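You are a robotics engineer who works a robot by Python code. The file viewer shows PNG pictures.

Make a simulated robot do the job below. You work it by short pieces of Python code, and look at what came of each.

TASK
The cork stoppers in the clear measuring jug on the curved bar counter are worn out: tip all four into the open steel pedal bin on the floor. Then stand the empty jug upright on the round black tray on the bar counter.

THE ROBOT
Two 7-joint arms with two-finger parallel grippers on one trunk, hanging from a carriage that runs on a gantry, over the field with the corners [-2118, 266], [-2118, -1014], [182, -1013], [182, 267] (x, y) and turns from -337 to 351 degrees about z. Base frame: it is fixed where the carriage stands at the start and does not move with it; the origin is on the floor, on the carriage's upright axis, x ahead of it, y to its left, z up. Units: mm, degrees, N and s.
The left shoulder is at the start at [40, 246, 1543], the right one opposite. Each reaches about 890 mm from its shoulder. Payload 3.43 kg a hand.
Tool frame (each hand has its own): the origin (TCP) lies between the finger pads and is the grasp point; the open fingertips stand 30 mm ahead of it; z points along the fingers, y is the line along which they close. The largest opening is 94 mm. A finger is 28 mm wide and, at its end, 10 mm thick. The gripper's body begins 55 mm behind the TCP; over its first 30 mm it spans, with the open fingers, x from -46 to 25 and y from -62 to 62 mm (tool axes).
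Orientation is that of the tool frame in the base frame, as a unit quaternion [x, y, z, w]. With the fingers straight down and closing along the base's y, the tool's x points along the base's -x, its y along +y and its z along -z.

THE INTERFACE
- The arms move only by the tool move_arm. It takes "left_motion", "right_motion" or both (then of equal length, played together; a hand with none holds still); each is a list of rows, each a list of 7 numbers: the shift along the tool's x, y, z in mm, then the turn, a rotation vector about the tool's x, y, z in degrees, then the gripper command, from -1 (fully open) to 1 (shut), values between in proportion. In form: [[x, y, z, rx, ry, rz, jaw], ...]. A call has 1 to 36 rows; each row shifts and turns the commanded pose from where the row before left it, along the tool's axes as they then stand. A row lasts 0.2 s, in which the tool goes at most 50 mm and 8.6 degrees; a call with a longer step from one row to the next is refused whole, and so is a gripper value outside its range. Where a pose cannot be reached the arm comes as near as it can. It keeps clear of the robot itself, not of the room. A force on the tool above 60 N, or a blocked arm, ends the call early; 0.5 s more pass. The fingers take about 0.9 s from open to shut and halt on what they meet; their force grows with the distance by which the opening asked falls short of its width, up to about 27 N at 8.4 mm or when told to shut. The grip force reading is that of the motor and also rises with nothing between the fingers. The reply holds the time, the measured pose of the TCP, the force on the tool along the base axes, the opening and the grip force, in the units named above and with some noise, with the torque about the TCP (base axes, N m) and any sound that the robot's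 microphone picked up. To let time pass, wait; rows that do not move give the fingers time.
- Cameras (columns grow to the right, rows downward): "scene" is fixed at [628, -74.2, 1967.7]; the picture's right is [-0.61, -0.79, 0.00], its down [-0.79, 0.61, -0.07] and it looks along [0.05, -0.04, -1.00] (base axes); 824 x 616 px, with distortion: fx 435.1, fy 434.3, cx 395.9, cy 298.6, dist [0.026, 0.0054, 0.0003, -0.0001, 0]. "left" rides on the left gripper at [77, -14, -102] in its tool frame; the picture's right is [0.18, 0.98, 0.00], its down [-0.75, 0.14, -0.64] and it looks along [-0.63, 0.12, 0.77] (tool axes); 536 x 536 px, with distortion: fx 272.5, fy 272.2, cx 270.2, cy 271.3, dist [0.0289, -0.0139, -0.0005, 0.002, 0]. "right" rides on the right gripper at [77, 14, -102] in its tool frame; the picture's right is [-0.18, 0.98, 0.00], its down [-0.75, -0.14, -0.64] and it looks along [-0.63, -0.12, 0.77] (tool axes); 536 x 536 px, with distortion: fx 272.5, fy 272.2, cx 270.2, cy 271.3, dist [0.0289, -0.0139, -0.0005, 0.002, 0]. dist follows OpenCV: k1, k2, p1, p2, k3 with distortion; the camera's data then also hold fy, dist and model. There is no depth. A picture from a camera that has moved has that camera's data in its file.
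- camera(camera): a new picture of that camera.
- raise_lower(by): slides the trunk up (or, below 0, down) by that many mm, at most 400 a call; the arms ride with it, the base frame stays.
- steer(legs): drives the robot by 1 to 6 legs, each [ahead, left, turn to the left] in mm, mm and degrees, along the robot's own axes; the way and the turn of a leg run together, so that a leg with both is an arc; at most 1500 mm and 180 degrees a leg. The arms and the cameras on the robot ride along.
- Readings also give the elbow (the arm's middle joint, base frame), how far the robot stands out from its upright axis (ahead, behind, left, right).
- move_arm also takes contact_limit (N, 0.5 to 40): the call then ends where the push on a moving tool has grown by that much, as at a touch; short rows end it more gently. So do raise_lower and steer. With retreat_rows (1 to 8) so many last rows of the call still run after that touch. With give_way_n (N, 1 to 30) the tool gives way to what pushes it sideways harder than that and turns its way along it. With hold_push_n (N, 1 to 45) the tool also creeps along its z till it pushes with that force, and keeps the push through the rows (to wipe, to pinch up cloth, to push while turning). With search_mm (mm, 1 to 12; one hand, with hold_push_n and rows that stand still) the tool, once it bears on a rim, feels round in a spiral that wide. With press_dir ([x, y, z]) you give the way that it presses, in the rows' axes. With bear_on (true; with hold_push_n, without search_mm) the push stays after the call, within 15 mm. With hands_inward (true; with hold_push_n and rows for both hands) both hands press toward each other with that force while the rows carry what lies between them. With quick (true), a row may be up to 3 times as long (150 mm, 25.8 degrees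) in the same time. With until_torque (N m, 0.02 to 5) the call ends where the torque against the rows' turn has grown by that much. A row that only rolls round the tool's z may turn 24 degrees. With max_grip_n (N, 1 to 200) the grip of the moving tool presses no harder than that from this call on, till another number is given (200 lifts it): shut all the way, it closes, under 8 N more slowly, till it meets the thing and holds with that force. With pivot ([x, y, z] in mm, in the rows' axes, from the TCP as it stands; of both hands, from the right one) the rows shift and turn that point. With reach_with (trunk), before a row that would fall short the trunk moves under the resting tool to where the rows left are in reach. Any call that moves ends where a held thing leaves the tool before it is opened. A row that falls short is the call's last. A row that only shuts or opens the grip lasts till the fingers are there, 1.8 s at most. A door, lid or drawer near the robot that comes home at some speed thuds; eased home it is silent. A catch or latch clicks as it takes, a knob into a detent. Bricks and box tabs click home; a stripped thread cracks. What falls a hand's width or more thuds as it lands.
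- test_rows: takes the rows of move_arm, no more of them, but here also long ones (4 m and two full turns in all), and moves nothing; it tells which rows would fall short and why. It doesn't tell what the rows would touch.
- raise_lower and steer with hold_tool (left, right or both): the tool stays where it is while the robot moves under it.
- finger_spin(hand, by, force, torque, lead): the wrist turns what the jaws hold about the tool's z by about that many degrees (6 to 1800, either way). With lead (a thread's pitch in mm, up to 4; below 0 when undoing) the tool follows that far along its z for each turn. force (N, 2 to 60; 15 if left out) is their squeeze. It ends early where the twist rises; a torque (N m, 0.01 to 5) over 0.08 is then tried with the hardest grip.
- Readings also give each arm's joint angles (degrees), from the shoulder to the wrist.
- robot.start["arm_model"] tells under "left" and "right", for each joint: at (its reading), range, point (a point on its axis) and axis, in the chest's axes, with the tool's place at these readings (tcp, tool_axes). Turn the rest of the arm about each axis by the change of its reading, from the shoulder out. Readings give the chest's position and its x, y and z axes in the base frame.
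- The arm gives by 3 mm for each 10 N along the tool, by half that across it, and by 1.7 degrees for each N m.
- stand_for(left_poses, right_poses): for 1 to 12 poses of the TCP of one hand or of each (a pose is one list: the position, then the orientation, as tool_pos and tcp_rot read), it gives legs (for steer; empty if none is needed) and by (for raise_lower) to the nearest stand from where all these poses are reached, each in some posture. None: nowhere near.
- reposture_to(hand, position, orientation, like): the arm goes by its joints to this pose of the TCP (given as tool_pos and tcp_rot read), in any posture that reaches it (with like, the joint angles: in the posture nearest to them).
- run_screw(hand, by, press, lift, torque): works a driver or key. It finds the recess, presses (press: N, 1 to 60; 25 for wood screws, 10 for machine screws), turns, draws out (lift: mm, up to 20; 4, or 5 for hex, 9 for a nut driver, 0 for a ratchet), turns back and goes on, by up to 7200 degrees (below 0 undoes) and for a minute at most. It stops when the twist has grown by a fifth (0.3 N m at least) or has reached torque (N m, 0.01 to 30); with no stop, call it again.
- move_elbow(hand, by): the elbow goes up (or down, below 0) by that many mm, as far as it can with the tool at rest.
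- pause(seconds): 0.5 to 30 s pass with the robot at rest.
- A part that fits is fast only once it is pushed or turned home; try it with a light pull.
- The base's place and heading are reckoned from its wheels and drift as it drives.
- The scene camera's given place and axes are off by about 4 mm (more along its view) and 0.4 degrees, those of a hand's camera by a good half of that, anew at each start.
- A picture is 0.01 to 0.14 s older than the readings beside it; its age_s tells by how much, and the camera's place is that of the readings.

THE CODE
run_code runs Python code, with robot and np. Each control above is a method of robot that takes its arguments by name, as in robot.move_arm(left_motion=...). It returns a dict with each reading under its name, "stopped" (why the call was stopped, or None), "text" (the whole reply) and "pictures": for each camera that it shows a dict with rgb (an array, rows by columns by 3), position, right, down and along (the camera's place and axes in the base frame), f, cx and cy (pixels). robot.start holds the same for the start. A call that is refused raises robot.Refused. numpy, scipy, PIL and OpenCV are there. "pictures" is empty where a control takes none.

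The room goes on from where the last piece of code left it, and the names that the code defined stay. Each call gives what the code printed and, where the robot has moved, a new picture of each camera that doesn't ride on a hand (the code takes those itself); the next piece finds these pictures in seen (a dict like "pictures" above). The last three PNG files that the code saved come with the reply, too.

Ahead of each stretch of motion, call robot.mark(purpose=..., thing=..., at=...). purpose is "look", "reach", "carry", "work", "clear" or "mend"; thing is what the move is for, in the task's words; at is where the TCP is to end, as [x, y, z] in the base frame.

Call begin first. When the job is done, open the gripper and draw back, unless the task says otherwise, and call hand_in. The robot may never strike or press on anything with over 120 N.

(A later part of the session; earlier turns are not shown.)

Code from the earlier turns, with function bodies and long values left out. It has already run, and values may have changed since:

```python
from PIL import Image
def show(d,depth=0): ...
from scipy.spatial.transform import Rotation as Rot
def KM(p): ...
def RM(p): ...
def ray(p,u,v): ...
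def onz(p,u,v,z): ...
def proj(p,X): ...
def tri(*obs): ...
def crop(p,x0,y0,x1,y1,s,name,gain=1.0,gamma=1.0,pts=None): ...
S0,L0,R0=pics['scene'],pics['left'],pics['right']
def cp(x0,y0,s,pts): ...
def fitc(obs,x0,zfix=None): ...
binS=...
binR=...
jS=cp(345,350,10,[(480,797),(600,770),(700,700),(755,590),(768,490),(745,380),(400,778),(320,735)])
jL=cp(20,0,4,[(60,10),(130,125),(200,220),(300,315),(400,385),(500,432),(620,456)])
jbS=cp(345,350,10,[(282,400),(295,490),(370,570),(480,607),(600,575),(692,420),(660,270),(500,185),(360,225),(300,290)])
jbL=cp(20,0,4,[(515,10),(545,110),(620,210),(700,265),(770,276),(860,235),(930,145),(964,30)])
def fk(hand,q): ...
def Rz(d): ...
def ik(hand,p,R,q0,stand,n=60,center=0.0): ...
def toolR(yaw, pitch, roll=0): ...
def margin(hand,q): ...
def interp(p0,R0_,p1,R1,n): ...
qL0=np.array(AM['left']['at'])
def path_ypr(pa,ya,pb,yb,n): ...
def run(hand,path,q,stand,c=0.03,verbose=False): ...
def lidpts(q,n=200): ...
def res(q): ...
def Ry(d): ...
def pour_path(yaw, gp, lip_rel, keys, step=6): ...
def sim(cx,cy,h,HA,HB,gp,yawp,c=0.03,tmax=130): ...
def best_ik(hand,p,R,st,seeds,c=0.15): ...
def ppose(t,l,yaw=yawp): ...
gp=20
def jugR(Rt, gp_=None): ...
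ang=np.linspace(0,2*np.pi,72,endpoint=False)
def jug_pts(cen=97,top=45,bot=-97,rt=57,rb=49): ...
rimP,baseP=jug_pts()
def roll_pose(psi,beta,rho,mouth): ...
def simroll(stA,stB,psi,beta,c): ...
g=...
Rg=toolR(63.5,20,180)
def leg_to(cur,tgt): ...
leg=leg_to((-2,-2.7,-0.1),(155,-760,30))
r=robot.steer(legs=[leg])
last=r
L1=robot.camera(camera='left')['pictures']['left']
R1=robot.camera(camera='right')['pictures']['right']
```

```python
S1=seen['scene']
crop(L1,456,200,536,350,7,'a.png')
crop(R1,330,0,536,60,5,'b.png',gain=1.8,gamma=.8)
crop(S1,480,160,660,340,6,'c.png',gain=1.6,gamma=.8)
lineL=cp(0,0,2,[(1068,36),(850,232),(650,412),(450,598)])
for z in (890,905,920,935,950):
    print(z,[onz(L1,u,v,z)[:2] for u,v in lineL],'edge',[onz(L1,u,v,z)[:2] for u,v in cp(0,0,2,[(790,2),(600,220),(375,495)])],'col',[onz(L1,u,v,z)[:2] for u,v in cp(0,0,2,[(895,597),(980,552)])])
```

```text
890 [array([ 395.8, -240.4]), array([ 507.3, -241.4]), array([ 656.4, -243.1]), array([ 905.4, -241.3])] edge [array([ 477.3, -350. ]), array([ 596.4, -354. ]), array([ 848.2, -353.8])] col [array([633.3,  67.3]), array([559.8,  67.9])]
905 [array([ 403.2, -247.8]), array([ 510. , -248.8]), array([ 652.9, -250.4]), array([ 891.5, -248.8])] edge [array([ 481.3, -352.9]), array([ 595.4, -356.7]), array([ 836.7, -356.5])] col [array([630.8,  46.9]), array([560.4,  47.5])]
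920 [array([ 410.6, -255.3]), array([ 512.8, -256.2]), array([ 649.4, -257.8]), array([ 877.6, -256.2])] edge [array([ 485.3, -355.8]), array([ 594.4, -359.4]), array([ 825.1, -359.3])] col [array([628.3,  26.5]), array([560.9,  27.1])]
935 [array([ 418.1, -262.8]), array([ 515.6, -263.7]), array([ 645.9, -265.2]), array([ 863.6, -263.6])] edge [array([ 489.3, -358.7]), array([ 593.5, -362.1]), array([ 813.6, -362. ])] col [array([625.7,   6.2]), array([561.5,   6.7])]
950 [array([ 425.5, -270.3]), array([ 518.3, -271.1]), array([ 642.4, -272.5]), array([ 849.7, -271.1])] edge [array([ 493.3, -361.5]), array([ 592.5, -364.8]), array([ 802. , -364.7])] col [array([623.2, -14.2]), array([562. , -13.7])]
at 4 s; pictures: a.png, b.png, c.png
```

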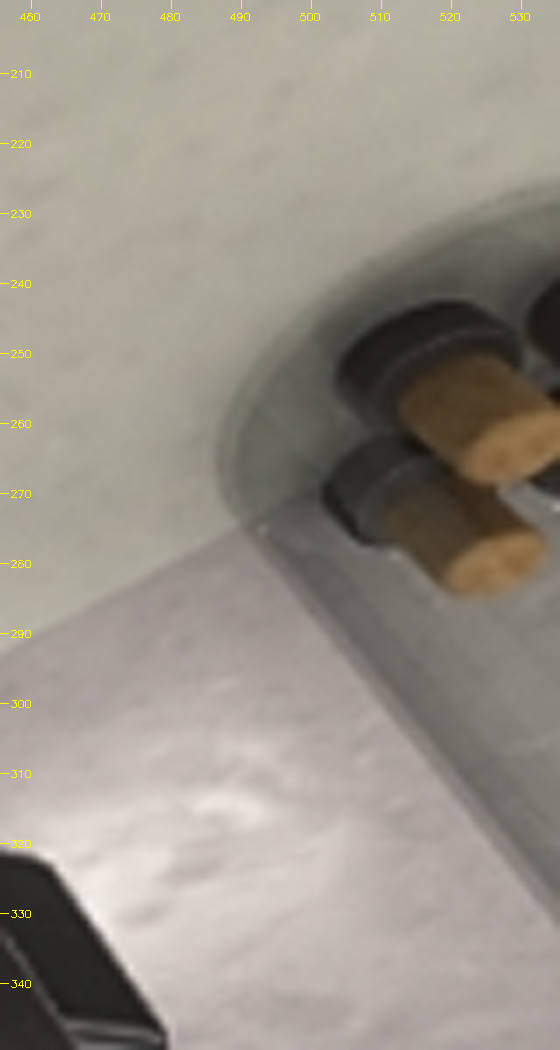

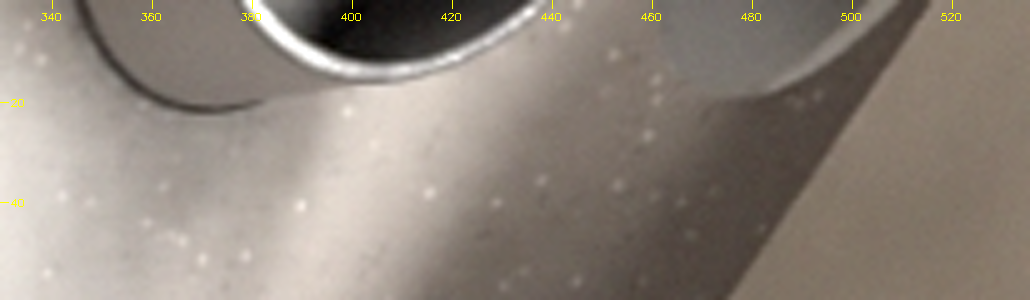

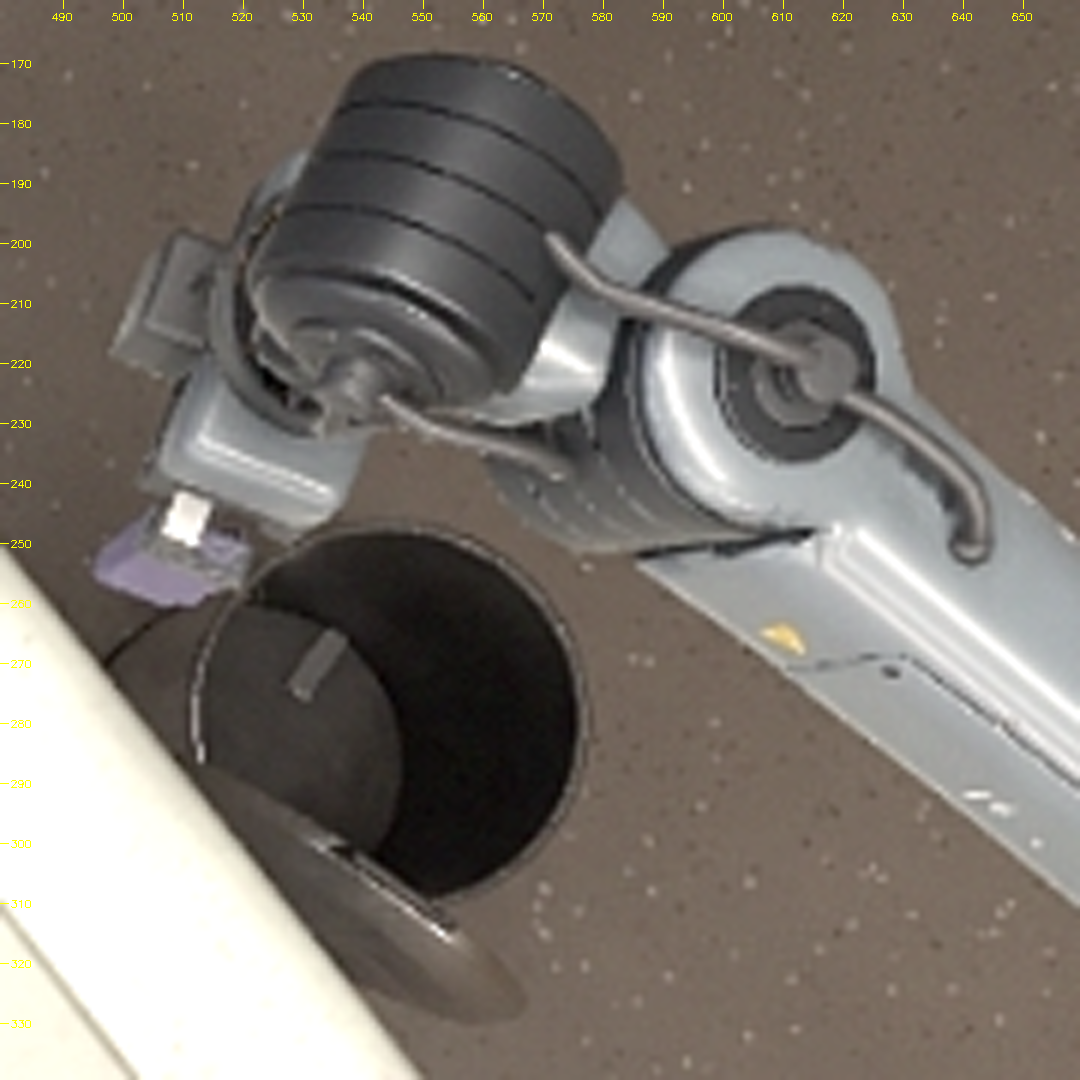

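```python
cA=cp(456,200,7,[(495,562)])[0];cB=cp(456,200,7,[(520,445)])[0]
print(tri((L0,207.5,33.5),(L1,*cA)),tri((S0,384.2,385.5),(L1,*cA)))
print(tri((L0,169.5,2),(L1,*cB)),tri((S0,398.6,382),(L1,*cB)))
binR1=cp(330,0,5,[(255,8),(290,42),(340,66),(390,73),(450,60),(500,34),(535,6)])
print('bin rim',fitc([(S0,binS),(R1,binR1)],[400,-600,110,300]))
print('bin rim',fitc([(R0,binR),(R1,binR1)],[400,-600,110,300]))
print('bin rim',fitc([(S0,binS),(R0,binR),(R1,binR1)],[400,-600,110,300]))
jbL1=cp(456,200,7,[(550,178),(450,210),(350,268),(270,345),(222,420),(216,470)])
print('jug base',fitc([(L0,jbL),(L1,jbL1)],[520,20,45,920]))
def pose(r,hand='left'):
    return np.array(r[hand+'_tool_pos'],float),Rot.from_quat(r[hand+'_tcp_rot']).as_matrix()
def rows_from(p,R,path,jaw):
    rows=[]
    jaw=np.broadcast_to(jaw,len(path))
    for (p1,R1_),j in zip(path,jaw):
        d=R.T@(p1-p);rv=np.degrees(Rot.from_matrix(R.T@R1_).as_rotvec())
        rows.append([float(x) for x in np.r_[d,rv,j]]);p,R=p1,R1_
    a=np.array(rows);print('rows',len(rows),'max step',np.linalg.norm(a[:,:3],axis=1).max().round(1),np.linalg.norm(a[:,3:6],axis=1).max().round(1))
    return rows
def stand(r):
    c=r['chest position'];a=r['chest axes'][0];return (c[0],c[1],c[2],np.degrees(np.arctan2(a[1],a[0])))
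def ypr(R):
    z=R[:,2];yaw=np.degrees(np.arctan2(z[1],z[0]));pit=np.degrees(-np.arcsin(z[2]))
    M=toolR(yaw,pit,0).T@R;return np.array([yaw,pit,np.degrees(np.arctan2(M[1,0],M[0,0]))%360])
def ease(n,a=0.25):
    # trapezoid speed profile, returns n fractions ending at 1
    t=(np.arange(n)+.5)/n;v=np.minimum(1,np.minimum(t,1-t)/a)*.85+.15;return np.cumsum(v)/v.sum()
```

```text
(array([530.7,  31.9, 951.4]), [array([0. , 1.1]), array([ 0.5, -0.3])]) (array([535.1,  29.3, 952.9]), [array([1. , 1.1]), array([-2.7,  1.2])])
(array([517. ,   2.2, 951. ]), [array([0. , 0.2]), array([ 0.1, -0.1])]) (array([521.1,  -1.9, 953.8]), [array([1. , 1.1]), array([-2.9,  1.4])])
bin rim (array([ 430.2, -620.8,  117.6,  356.8]), array([ 1. ,  1.1,  0.9,  0.8,  0.6,  0.5, -0.1,  0.2, -0.1,  0. ,  0.1, -0.3, -0.9, -1.1, -1.1, -0.7, -0.4, -0.2, -0.3]))
bin rim (array([ 418.7, -614.3,  120.6,  333.4]), array([-0.3,  0.1,  0.5,  0.2, -0.1,  0.1, -0.3, -0.6, -0.2, -0.3, -0.4, -0.3, -0. ,  0.1, -0.4,  0.2,  0.1,  0.1,  0.4,  0.5,  0.5,  0.3]))
bin rim (array([ 422.4, -618.3,  121.2,  337.5]), array([-0.4,  0.5,  1.2,  2.1,  2.5,  2.5,  1.7,  1.5,  0.4, -0.5, -1.5, -2.7, -1.2, -0.3,  0.7,  0.8,  0.8,  1.3,  1. ,  0.2,  0.1, -0.6, -1.4, -1.7, -1.8,
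       -1.6, -1.8, -0.9, -0.9, -0.7, -0.2,  0.2,  0.4,  0.3]))
jug base (array([508.3,  21.1,  48.1, 917.3]), array([-0.5,  0.5,  0. ,  0.3, -0. , -1.1, -0.4,  1. , -0.3,  0. , -0. , -0.3,  0.5,  0.8]))
at 4 s; pictures: none, as the robot has not moved
```

```python
gp=22
p,R=pose(last);g=np.array([467,-64,1020.]);Rg=toolR(63.5,gp,180);pre=g-Rg[:,2]*115
y0=np.array([30.6,90,180]);print(np.round(toolR(*y0)-R,2)*100)
path=[]
c1=np.array([470,-290,1120.])
for u in ease(15):
    path.append(((1-u)**2*p+2*u*(1-u)*c1+u*u*pre,toolR(*(y0+(np.array([63.5,gp,180])-y0)*u))))
rows=rows_from(p,R,path,-1)
q,w,mm,P=run('left',path,np.array(last['left_joint angles']),stand(last));print(q,w,mm,P[3],P[4],P[5])
t=robot.test_rows(left_motion=rows);print(t['text'])
```

```text
[[-0.  0.  0.]
 [ 0.  0.  0.]
 [-0. -0. -0.]]
rows 15 max step 27.9 6.4
[ -0.6  25.2 -30.4  87.4  50.2 -31.5  28.1] 1.4356796418931457e-05 12.525831374142754 [  26.2 -403.6 1229.3] [ 290.  -375.9 1125.8] [ 340.7 -317.  1134.3]
every row is in reach
at 4 s; pictures: scene
```

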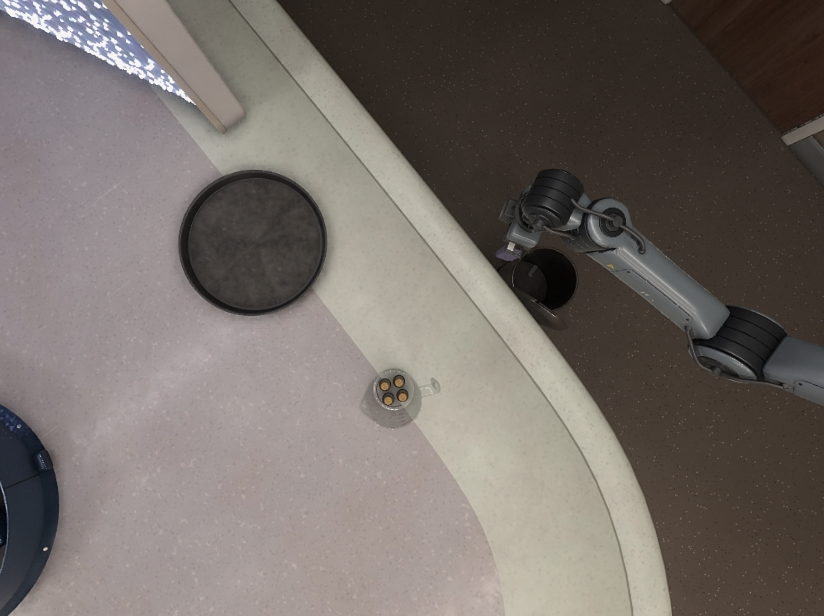

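```python
robot.mark(purpose='reach',thing='handle of the clear measuring jug',at=[467,-64,1020])
r=robot.move_arm(left_motion=rows);print(r['text']);last=r
L2=robot.camera(camera='left')['pictures']['left'];print({k:v for k,v in L2.items() if k!='rgb'})
Image.fromarray(L2['rgb']).resize((1072,1072),Image.LANCZOS).save('l.png')
crop(L2,170,20,370,260,5,'a.png')
```

```text
clock: 7.8
left_tool_pos: [421.1, -159.1, 1064.5]
left_tcp_rot: [-0.433, 0.707, 0.293, 0.475]
left_force: [0.2, -0.1, 1.1]
left_torque: [0.01, -0.01, -0.01]
left_grip_width: 93.8
left_gripper_force: 0.0
left_joint angles: [-1.3, 24.4, -28.7, 87.7, 49.0, -30.7, 26.9]
left_elbow: [26.4, -408.7, 1227.2]
right_tool_pos: [782.2, -877.7, 1274.7]
right_tcp_rot: [-0.263, 0.965, 0.001, 0.001]
right_force: [0.1, 0.3, 0.5]
right_torque: [0.01, 0.0, 0.02]
right_grip_width: 94.1
right_gripper_force: 0.2
right_joint angles: [-46.1, 131.9, 22.3, 102.3, -53.4, 20.6, 134.0]
right_elbow: [609.2, -1066.3, 1684.9]
left joints allow a turn about the tool's z of: [350.0, -160.0]
trunk travel left (down, up): [-696.0, 85.0]
robot x, y, heading: [165.2, -759.9, 30.3]
stands out: [585.0, 94.0, 453.0, 574.0]
chest position: [162.7, -760.4, 1542.9]
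chest axes: [[0.8617, 0.5075, 0.0001], [-0.5075, 0.8617, -0.0001], [-0.0001, 0.0, 1.0]]
{'position': array([ 376.9, -276.9, 1032.3]), 'right': array([-0.9,  0.4, -0.2]), 'down': array([-0.3, -0.2,  0.9]), 'along': array([0.3, 0.9, 0.3]), 'f': 272.5, 'cx': 270.2, 'cy': 271.3, 'fy': 272.2, 'dist': array([ 0., -0., -0.,  0.,  0.]), 'model': 'radial', 'age_s': 0.022}
at 8 s; pictures: scene, l.png, a.png
```

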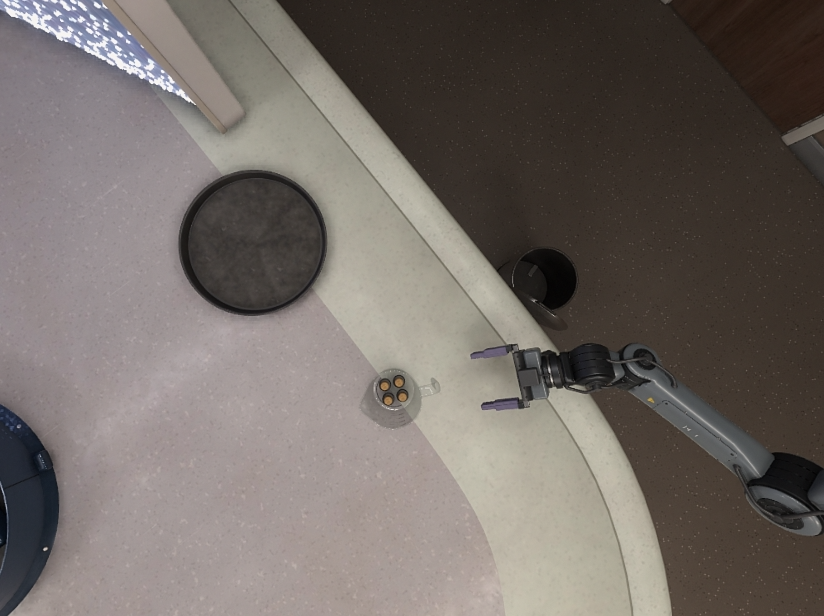

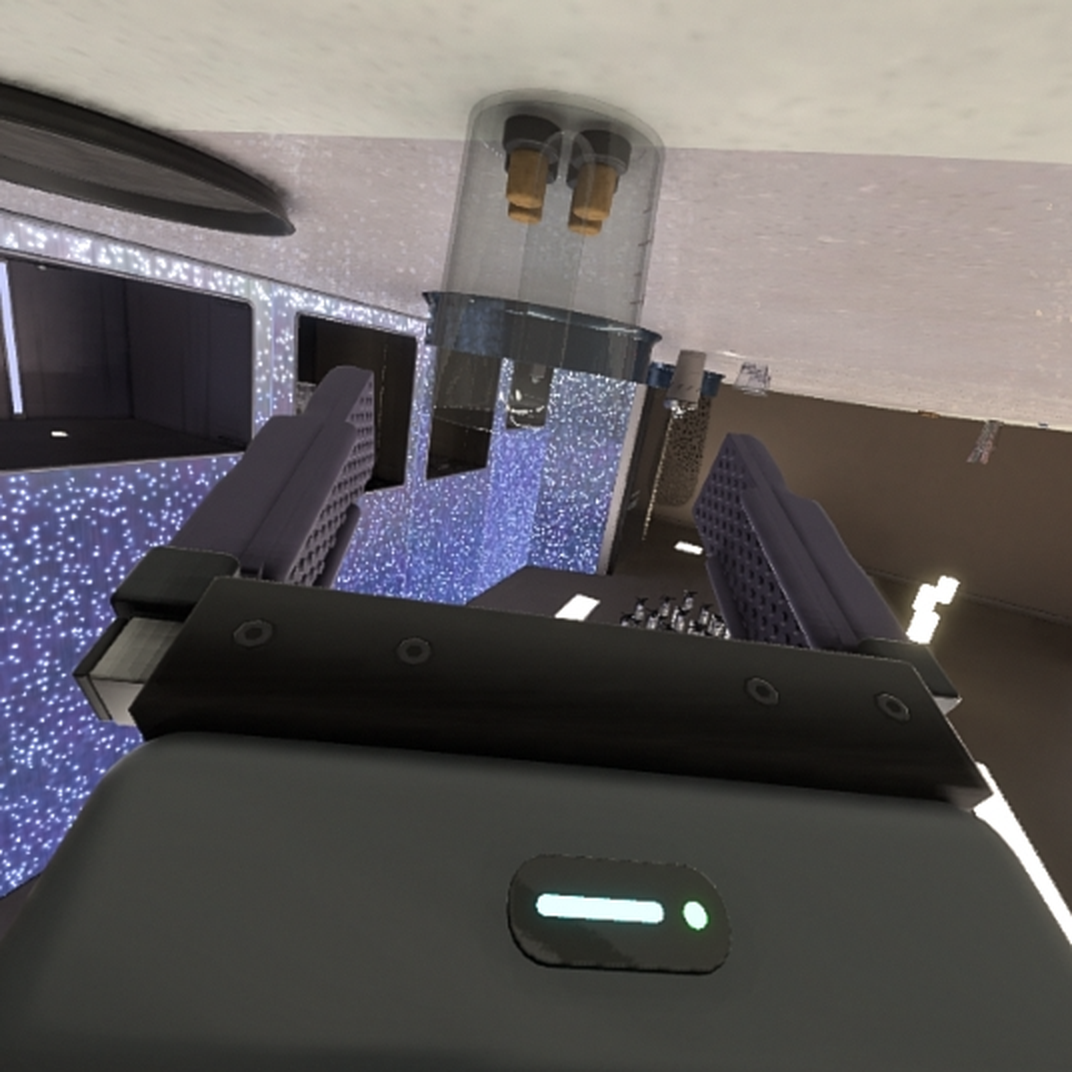

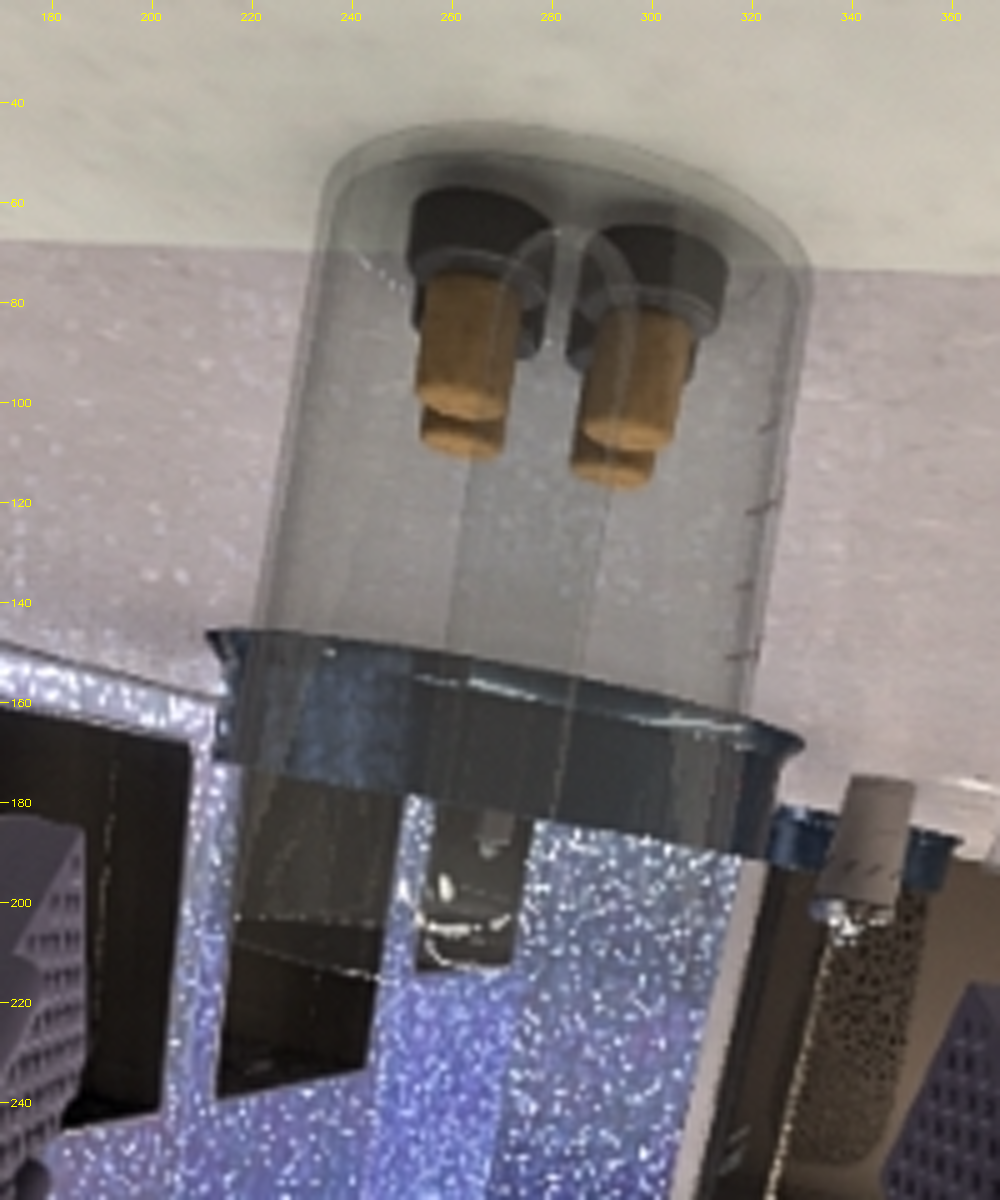

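```python
def avg(cam,n=8):
    ps=[robot.camera(camera=cam)['pictures'][cam] for _ in range(n)]
    o=dict(ps[0]);o['rgb']=np.mean([p['rgb'].astype(float) for p in ps],0)
    for k in ('position','right','down','along'): o[k]=np.mean([p[k] for p in ps],0)
    return o
L2=avg('left');S2=avg('scene')
def crop2(p,x0,y0,x1,y1,s,name,lo,hi,pts=None):
    o=dict(p);o['rgb']=np.clip((p['rgb']-lo)/(hi-lo),0,1)*255;crop(o,x0,y0,x1,y1,s,name,pts=pts)
crop2(L2,225,55,325,230,7,'a.png',30,170)
crop2(S2,405,365,450,410,22,'b.png',130,200)
print('handle low end',tri((L2,*cp(170,20,5,[(570,232)])[0]),(S2,*cp(345,350,10,[(877,280)])[0])))
# project L2 pixels on the plane r=const behind jug centre
jc=np.array([508.3,21.1,0]);s=Rz(63.5)@[1,0,0];l=Rz(63.5)@[0,1,0]
def onr(p,u,v,rr):
    d=ray(p,u,v);o=p['position'];X=o+d*((-rr-(o-jc)@s)/(d@s));return np.array([-rr,(X-jc)@l,X[2]])
for nm,X,Y,rr in [('low',570,228,97),('eL',465,480,97),('eR',610,490,97),('eL',445,640,97),('eR',575,690,97),('top',465,935,90),('top',465,965,60),('rim',232,940,15),('rim',380,978,48),('jugL',255,620,8),('jugR',755,680,8)]:
    print(nm,onr(L2,*cp(170,20,5,[(X,Y)])[0],rr))
print('cork',tri((L2,*cp(170,20,5,[(460,405)])[0]),(L0,169.5,2)),tri((L2,*cp(170,20,5,[(462,447)])[0]),(L0,207.5,33.5)))
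```

```text
handle low end (array([478.2, -66.1, 949.8]), [array([-9.2, -3.6]), array([0.7, 3. ])])
low [-97.   -5.4 952.2]
eL [-97.  -15.  985.4]
eR [-97.    6.5 982.9]
eL [ -97.   -14.5 1007.1]
eR [ -97.     6.4 1010.6]
top [ -90.    -4.2 1050.4]
top [ -60.    -1.8 1058.2]
rim [ -15.   -51.  1065.6]
rim [ -48.   -17.6 1064.6]
jugL [  -8.   -54.  1000.5]
jugR [ -8.   53.1 993.6]
cork (array([518. ,   2.8, 955.1]), [array([1.1, 0.1]), array([-0.6,  1.5])]) (array([530.9,  32. , 955.1]), [array([0.9, 0.1]), array([-0.6,  1.4])])
at 8 s; pictures: a.png, b.png
```

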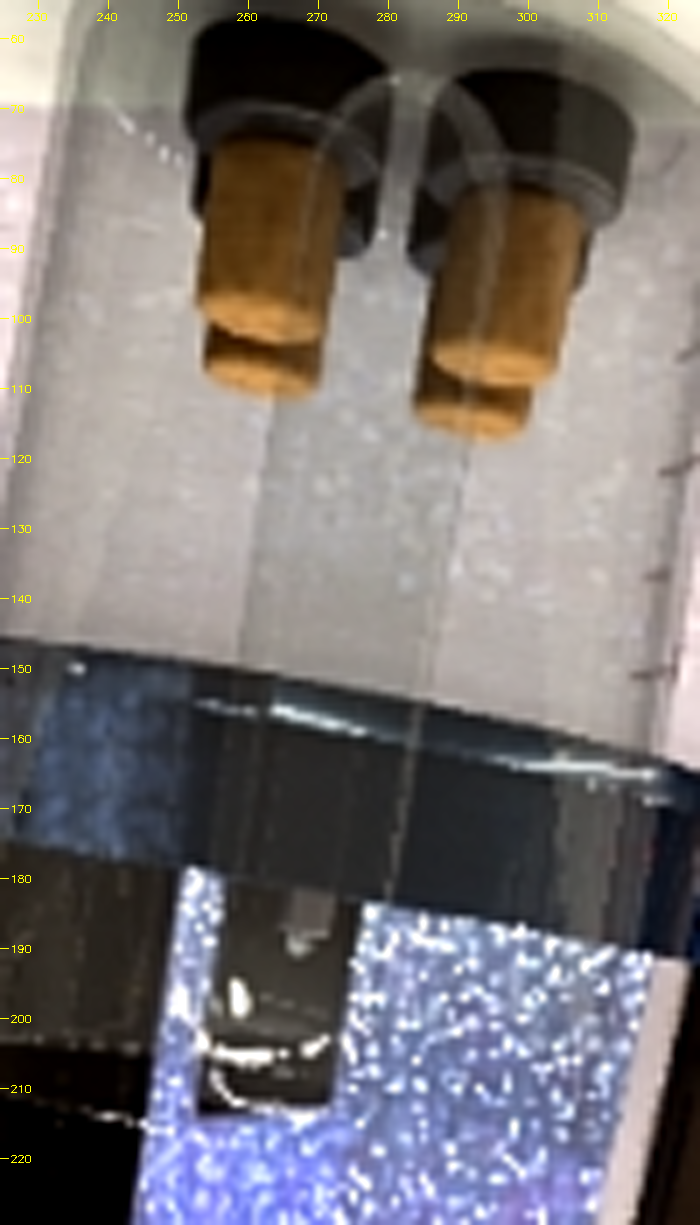

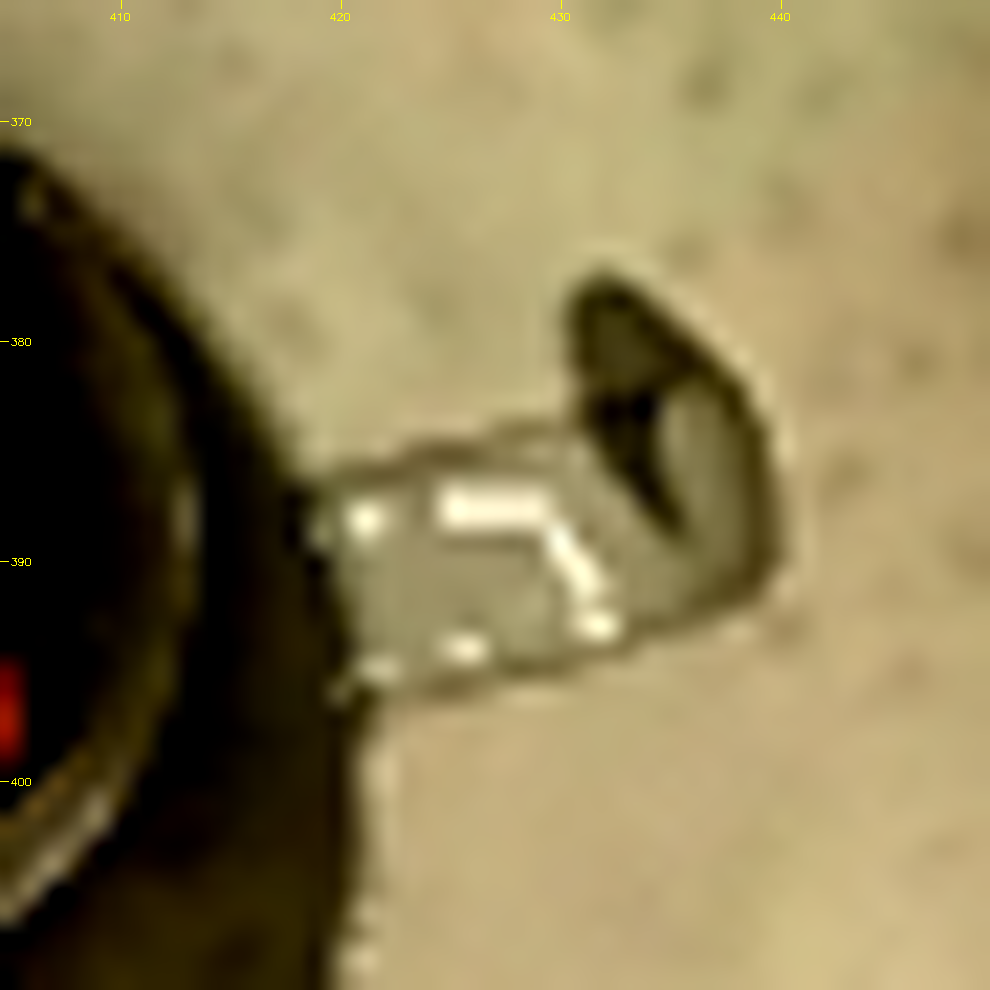

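```python
print('rim S',fitc([(S0,jS)],[510,20,55],zfix=1064)); print('rim L0',fitc([(L0,jL)],[510,20,55],zfix=1064)); print('base S',fitc([(S0,jbS)],[510,20,48],zfix=921))
jcS=np.r_[fitc([(S0,jS)],[510,20,55],zfix=1064)[0][:2],0]
hs=65.5;s=Rz(hs)@[1,0,0];l=Rz(hs)@[0,1,0]
for nm,X,Y,z in [('outer',782,540,1025),('outer',765,420,1000),('tip',600,272,953),('inner',570,330,960),('edge',340,470,1054),('edge',400,700,1054),('edge',560,425,1050),('edge',600,660,1050),('hl',590,580,1055),('hl',495,507,1055)]:
    P_=onz(S2,*cp(405,365,22,[(X,Y)])[0],z)-jcS;print(nm,round(P_@s,1),round(P_@l,1),z)
def handle(c):
    prof=[(56,1055),(65,1055),(75,1055),(85,1051),(92,1044),(96,1034),(97,1020),(97,1000),(96,980),(95,962)]
    pts=[c-s*r_+l*w+[0,0,z] for r_,z in prof for w in (-10.7,10.7)]+[c-s*94+[0,0,952]]
    return np.array(pts)
crop2(L2,225,55,325,230,7,'a.png',30,170,pts=proj(L2,handle(jc)))
crop2(S2,405,365,450,410,22,'b.png',130,200,pts=proj(S2,handle(jcS)))
# scene bias check from fingertips
p,R=pose(last);print(proj(S2,[p+R@[0,52,30],p+R@[0,-52,30],p+R@[-14,47,30],p+R@[-14,-47,30]]))
crop(S2,460,330,560,420,10,'c.png',pts=proj(S2,[p+R@[x,y,30] for x in (-14,14) for y in (-57,-47,47,57)]))
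```

```text
rim S (array([513.5,  21.3,  57.8]), array([ 0.3, -0. ,  0.2, -0.3, -0.2,  0.3, -0.1, -0.2]))
rim L0 (array([508.1,  24.1,  59.8]), array([-0.1, -0.1,  0.5, -0. , -0.2, -0.1,  0.1]))
base S (array([516.3,  20.8,  49.8]), array([-0.5,  0.3, -0.1,  0. ,  0.1, -0.3,  0.3, -0.2,  0. ,  0.3]))
outer -100.9 6.6 1025
outer -103.7 -1.3 1000
tip -93.6 -13.2 953
inner -88.8 -9.0 960
edge -60.0 -13.9 1054
edge -60.4 8.2 1054
edge -81.3 -12.6 1050
edge -79.8 9.6 1050
hl -80.4 1.3 1055
hl -73.3 -7.3 1055
[[481.4 408.4]
 [471.1 358.7]
 [479.6 407.7]
 [470.2 362. ]]
at 8 s; pictures: a.png, b.png, c.png
```

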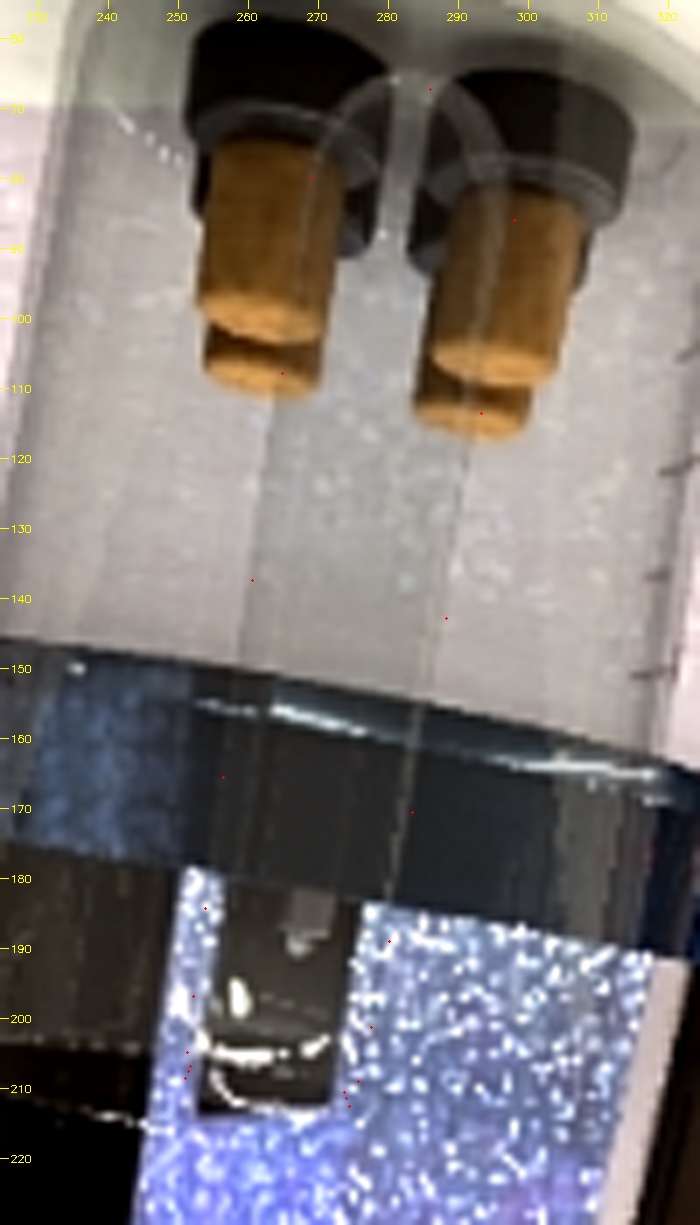

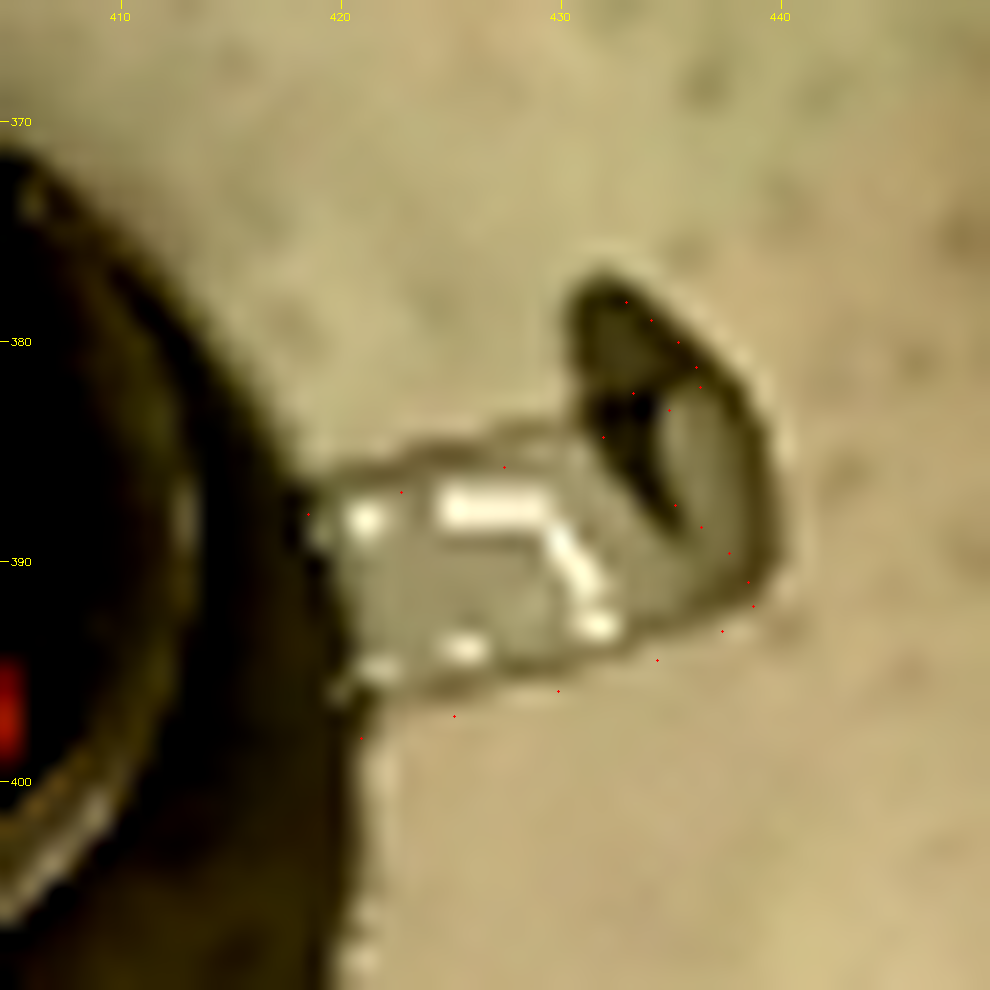

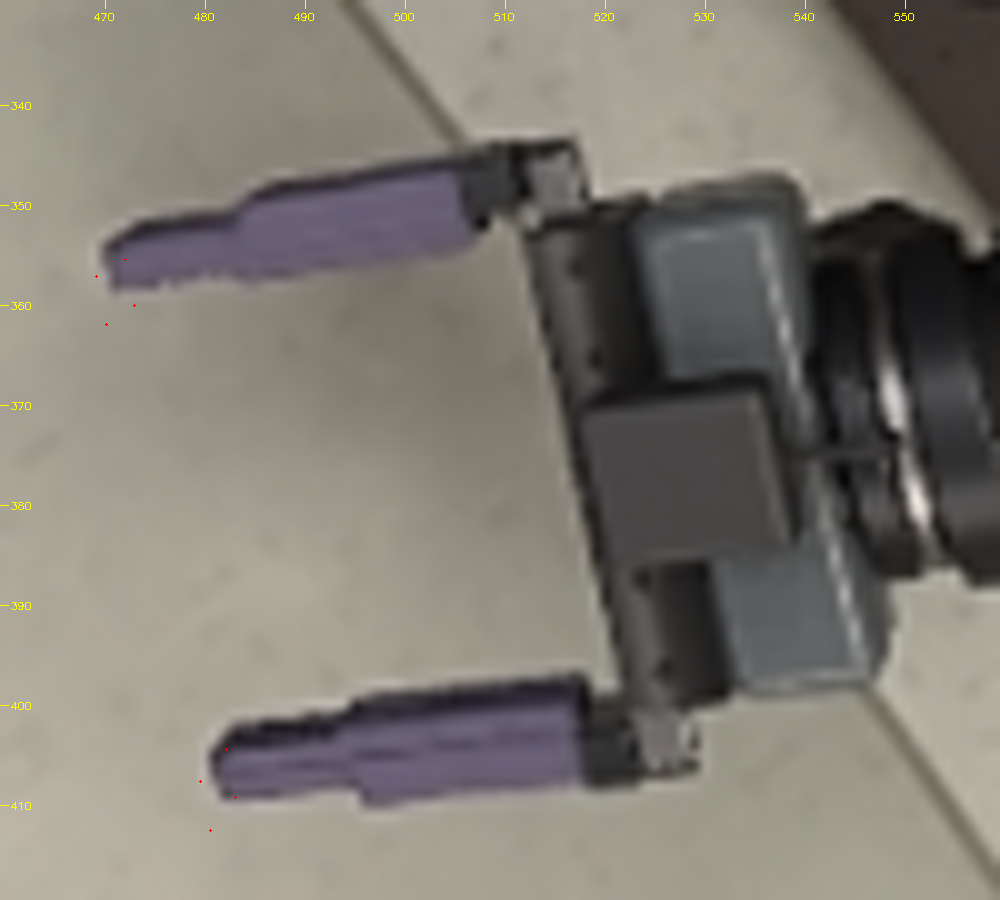

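```python
gp=12;hs=66.0;s=Rz(hs)@[1,0,0];l=Rz(hs)@[0,1,0]
p,R=pose(last);g=np.array([469.8,-64.6,1044.]);Rg=toolR(hs,gp,180)
y0=ypr(R);print(y0)
c1=g-Rg[:,2]*55
path=[];jaw=[]
for u in ease(8,.35):
    w=min(1,u*1.4)
    path.append(((1-u)**2*p+2*u*(1-u)*c1+u*u*g,toolR(*(y0+(np.array([hs,gp,180])-y0)*w))));jaw.append(-1+1.05*min(1,u*1.5))
rows=rows_from(p,R,path,jaw)
q,w,mm,P=run('left',path,np.array(last['left_joint angles']),stand(last),0);print(q,w,mm,P[3],P[4],P[5])
print(robot.test_rows(left_motion=rows)['text'])
if w<1:
    r=robot.move_arm(left_motion=rows);print(r['text']);last=r
    L3=avg('left',4);S3=avg('scene',4)
    p,R=pose(last)
    Image.fromarray(L3['rgb'].astype(np.uint8)).resize((1072,1072),Image.LANCZOS).save('l.png')
    crop(S3,350,345,500,440,8,'a.png')
```

```text
[ 63.2  22.1 180.2]
rows 8 max step 19.3 2.6
[ 16.3  17.8 -28.   54.3  45.4 -12.6  37.1] 0.012614807765707158 35.11834919254441 [ 129.  -390.8 1236.7] [ 353.3 -301.  1086.1] [ 394.1 -234.3 1083.5]
every row is in reach
clock: 9.7
left_tool_pos: [468.9, -63.6, 1041.6]
left_tcp_rot: [-0.427, 0.648, 0.343, 0.529]
left_force: [-0.6, 0.3, 0.6]
left_torque: [0.02, 0.0, -0.01]
left_grip_width: 44.5
left_gripper_force: 0.1
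left_joint angles: [16.3, 17.0, -26.7, 53.8, 45.2, -11.5, 36.7]
left_elbow: [131.5, -395.6, 1236.4]
right_tool_pos: [782.1, -877.7, 1274.6]
right_tcp_rot: [-0.263, 0.965, 0.001, 0.001]
right_force: [0.9, 0.4, -0.8]
right_torque: [-0.01, -0.01, -0.01]
right_grip_width: 94.1
right_gripper_force: 0.0
right_joint angles: [-46.1, 131.9, 22.3, 102.3, -53.4, 20.6, 134.0]
right_elbow: [609.2, -1066.3, 1684.9]
left joints allow a turn about the tool's z of: [340.0, -190.0]
trunk travel left (down, up): [-696.0, 85.0]
robot x, y, heading: [165.2, -759.9, 30.3]
stands out: [662.0, 94.0, 490.0, 573.0]
chest position: [162.7, -760.3, 1542.9]
chest axes: [[0.8617, 0.5075, 0.0], [-0.5075, 0.8617, 0.0], [0.0, 0.0, 1.0]]
at 10 s; pictures: scene, l.png, a.png
```

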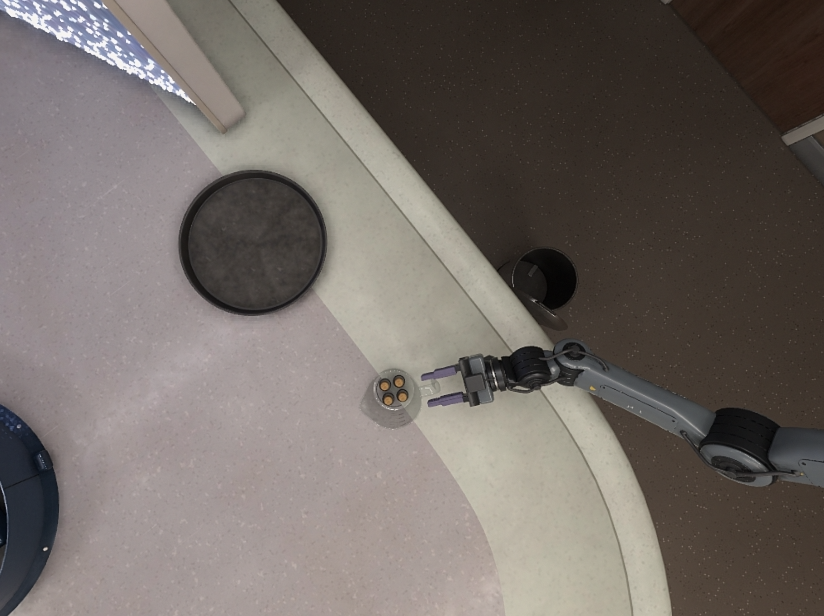

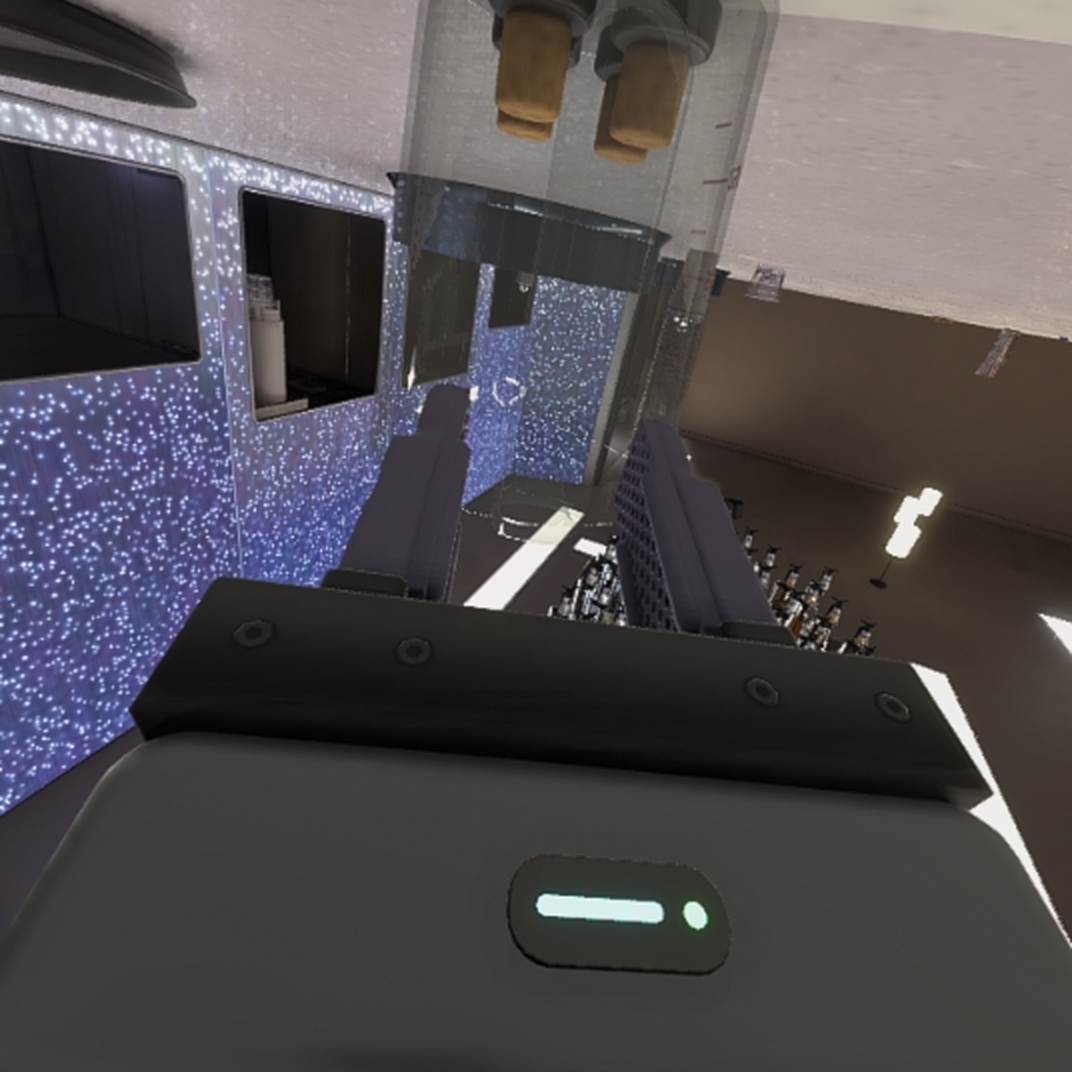

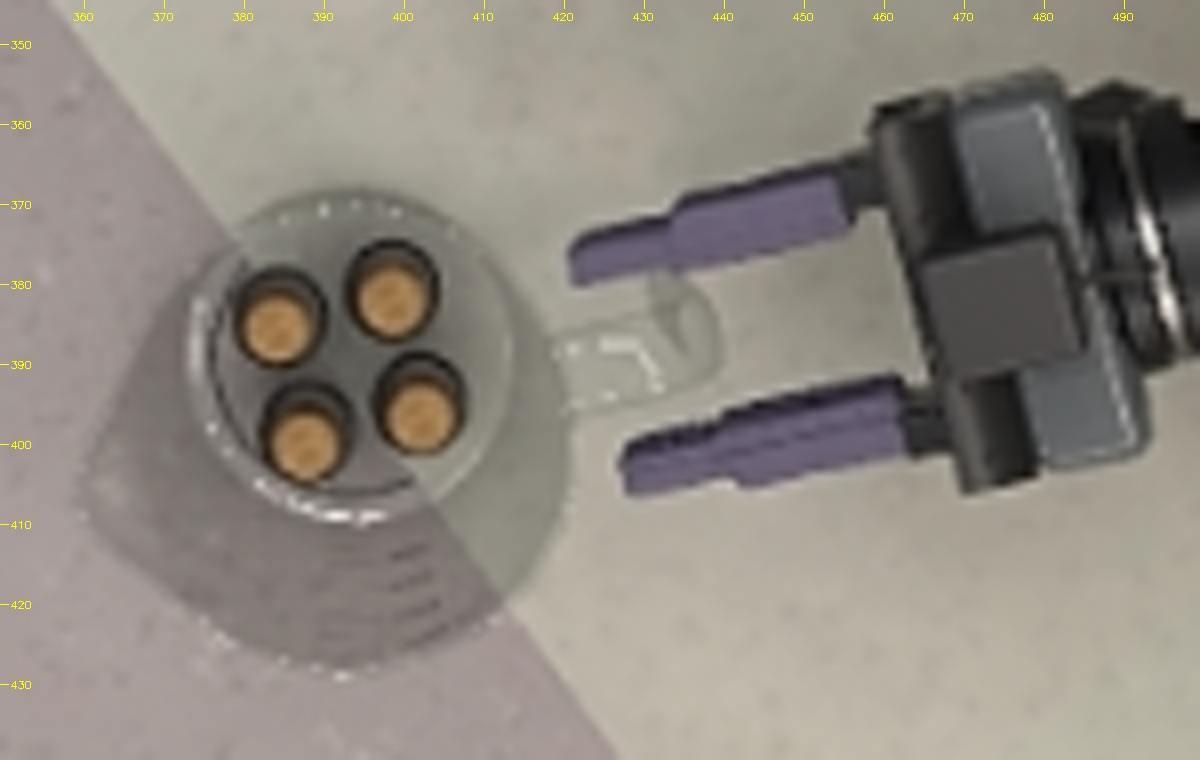

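```python
jc=np.array([508.7,23,0])
def handle(c):
    prof=[(57,1056),(70,1056),(80,1055),(90,1051),(97,1043),(101,1032),(101,1020),(101,1000),(100,980),(98,962)]
    return np.array([c-s*r_+l*w+[0,0,z] for r_,z in prof for w in (-10.7,10.7)])
crop2(L3,200,110,350,310,6,'a.png',20,170,pts=proj(L3,handle(jc)))
crop2(L3,220,215,320,290,11,'b.png',20,130)
for X,Y in [(505,532),(540,542),(500,500),(530,478),(565,490)]:
    print([onr(L3,X/2-.5,Y/2-.5,rr) for rr in (60,80,95)])
```

```text
[array([ -60. ,   -4.8, 1066.7]), array([ -80. ,   -6.1, 1056.5]), array([ -95. ,   -7.1, 1049. ])]
[array([ -60. ,    6.7, 1068.3]), array([ -80. ,    3.9, 1058. ]), array([ -95. ,    1.8, 1050.3])]
[array([ -60. ,   -8. , 1056.1]), array([ -80. ,   -8.9, 1047.4]), array([ -95. ,   -9.5, 1040.8])]
[array([ -60. ,   -0.3, 1047.5]), array([ -80. ,   -2.2, 1039.9]), array([ -95. ,   -3.6, 1034.2])]
[array([ -60. ,   10.9, 1049.5]), array([ -80. ,    7.5, 1041.7]), array([ -95. ,    5. , 1035.8])]
at 10 s; pictures: a.png, b.png
```

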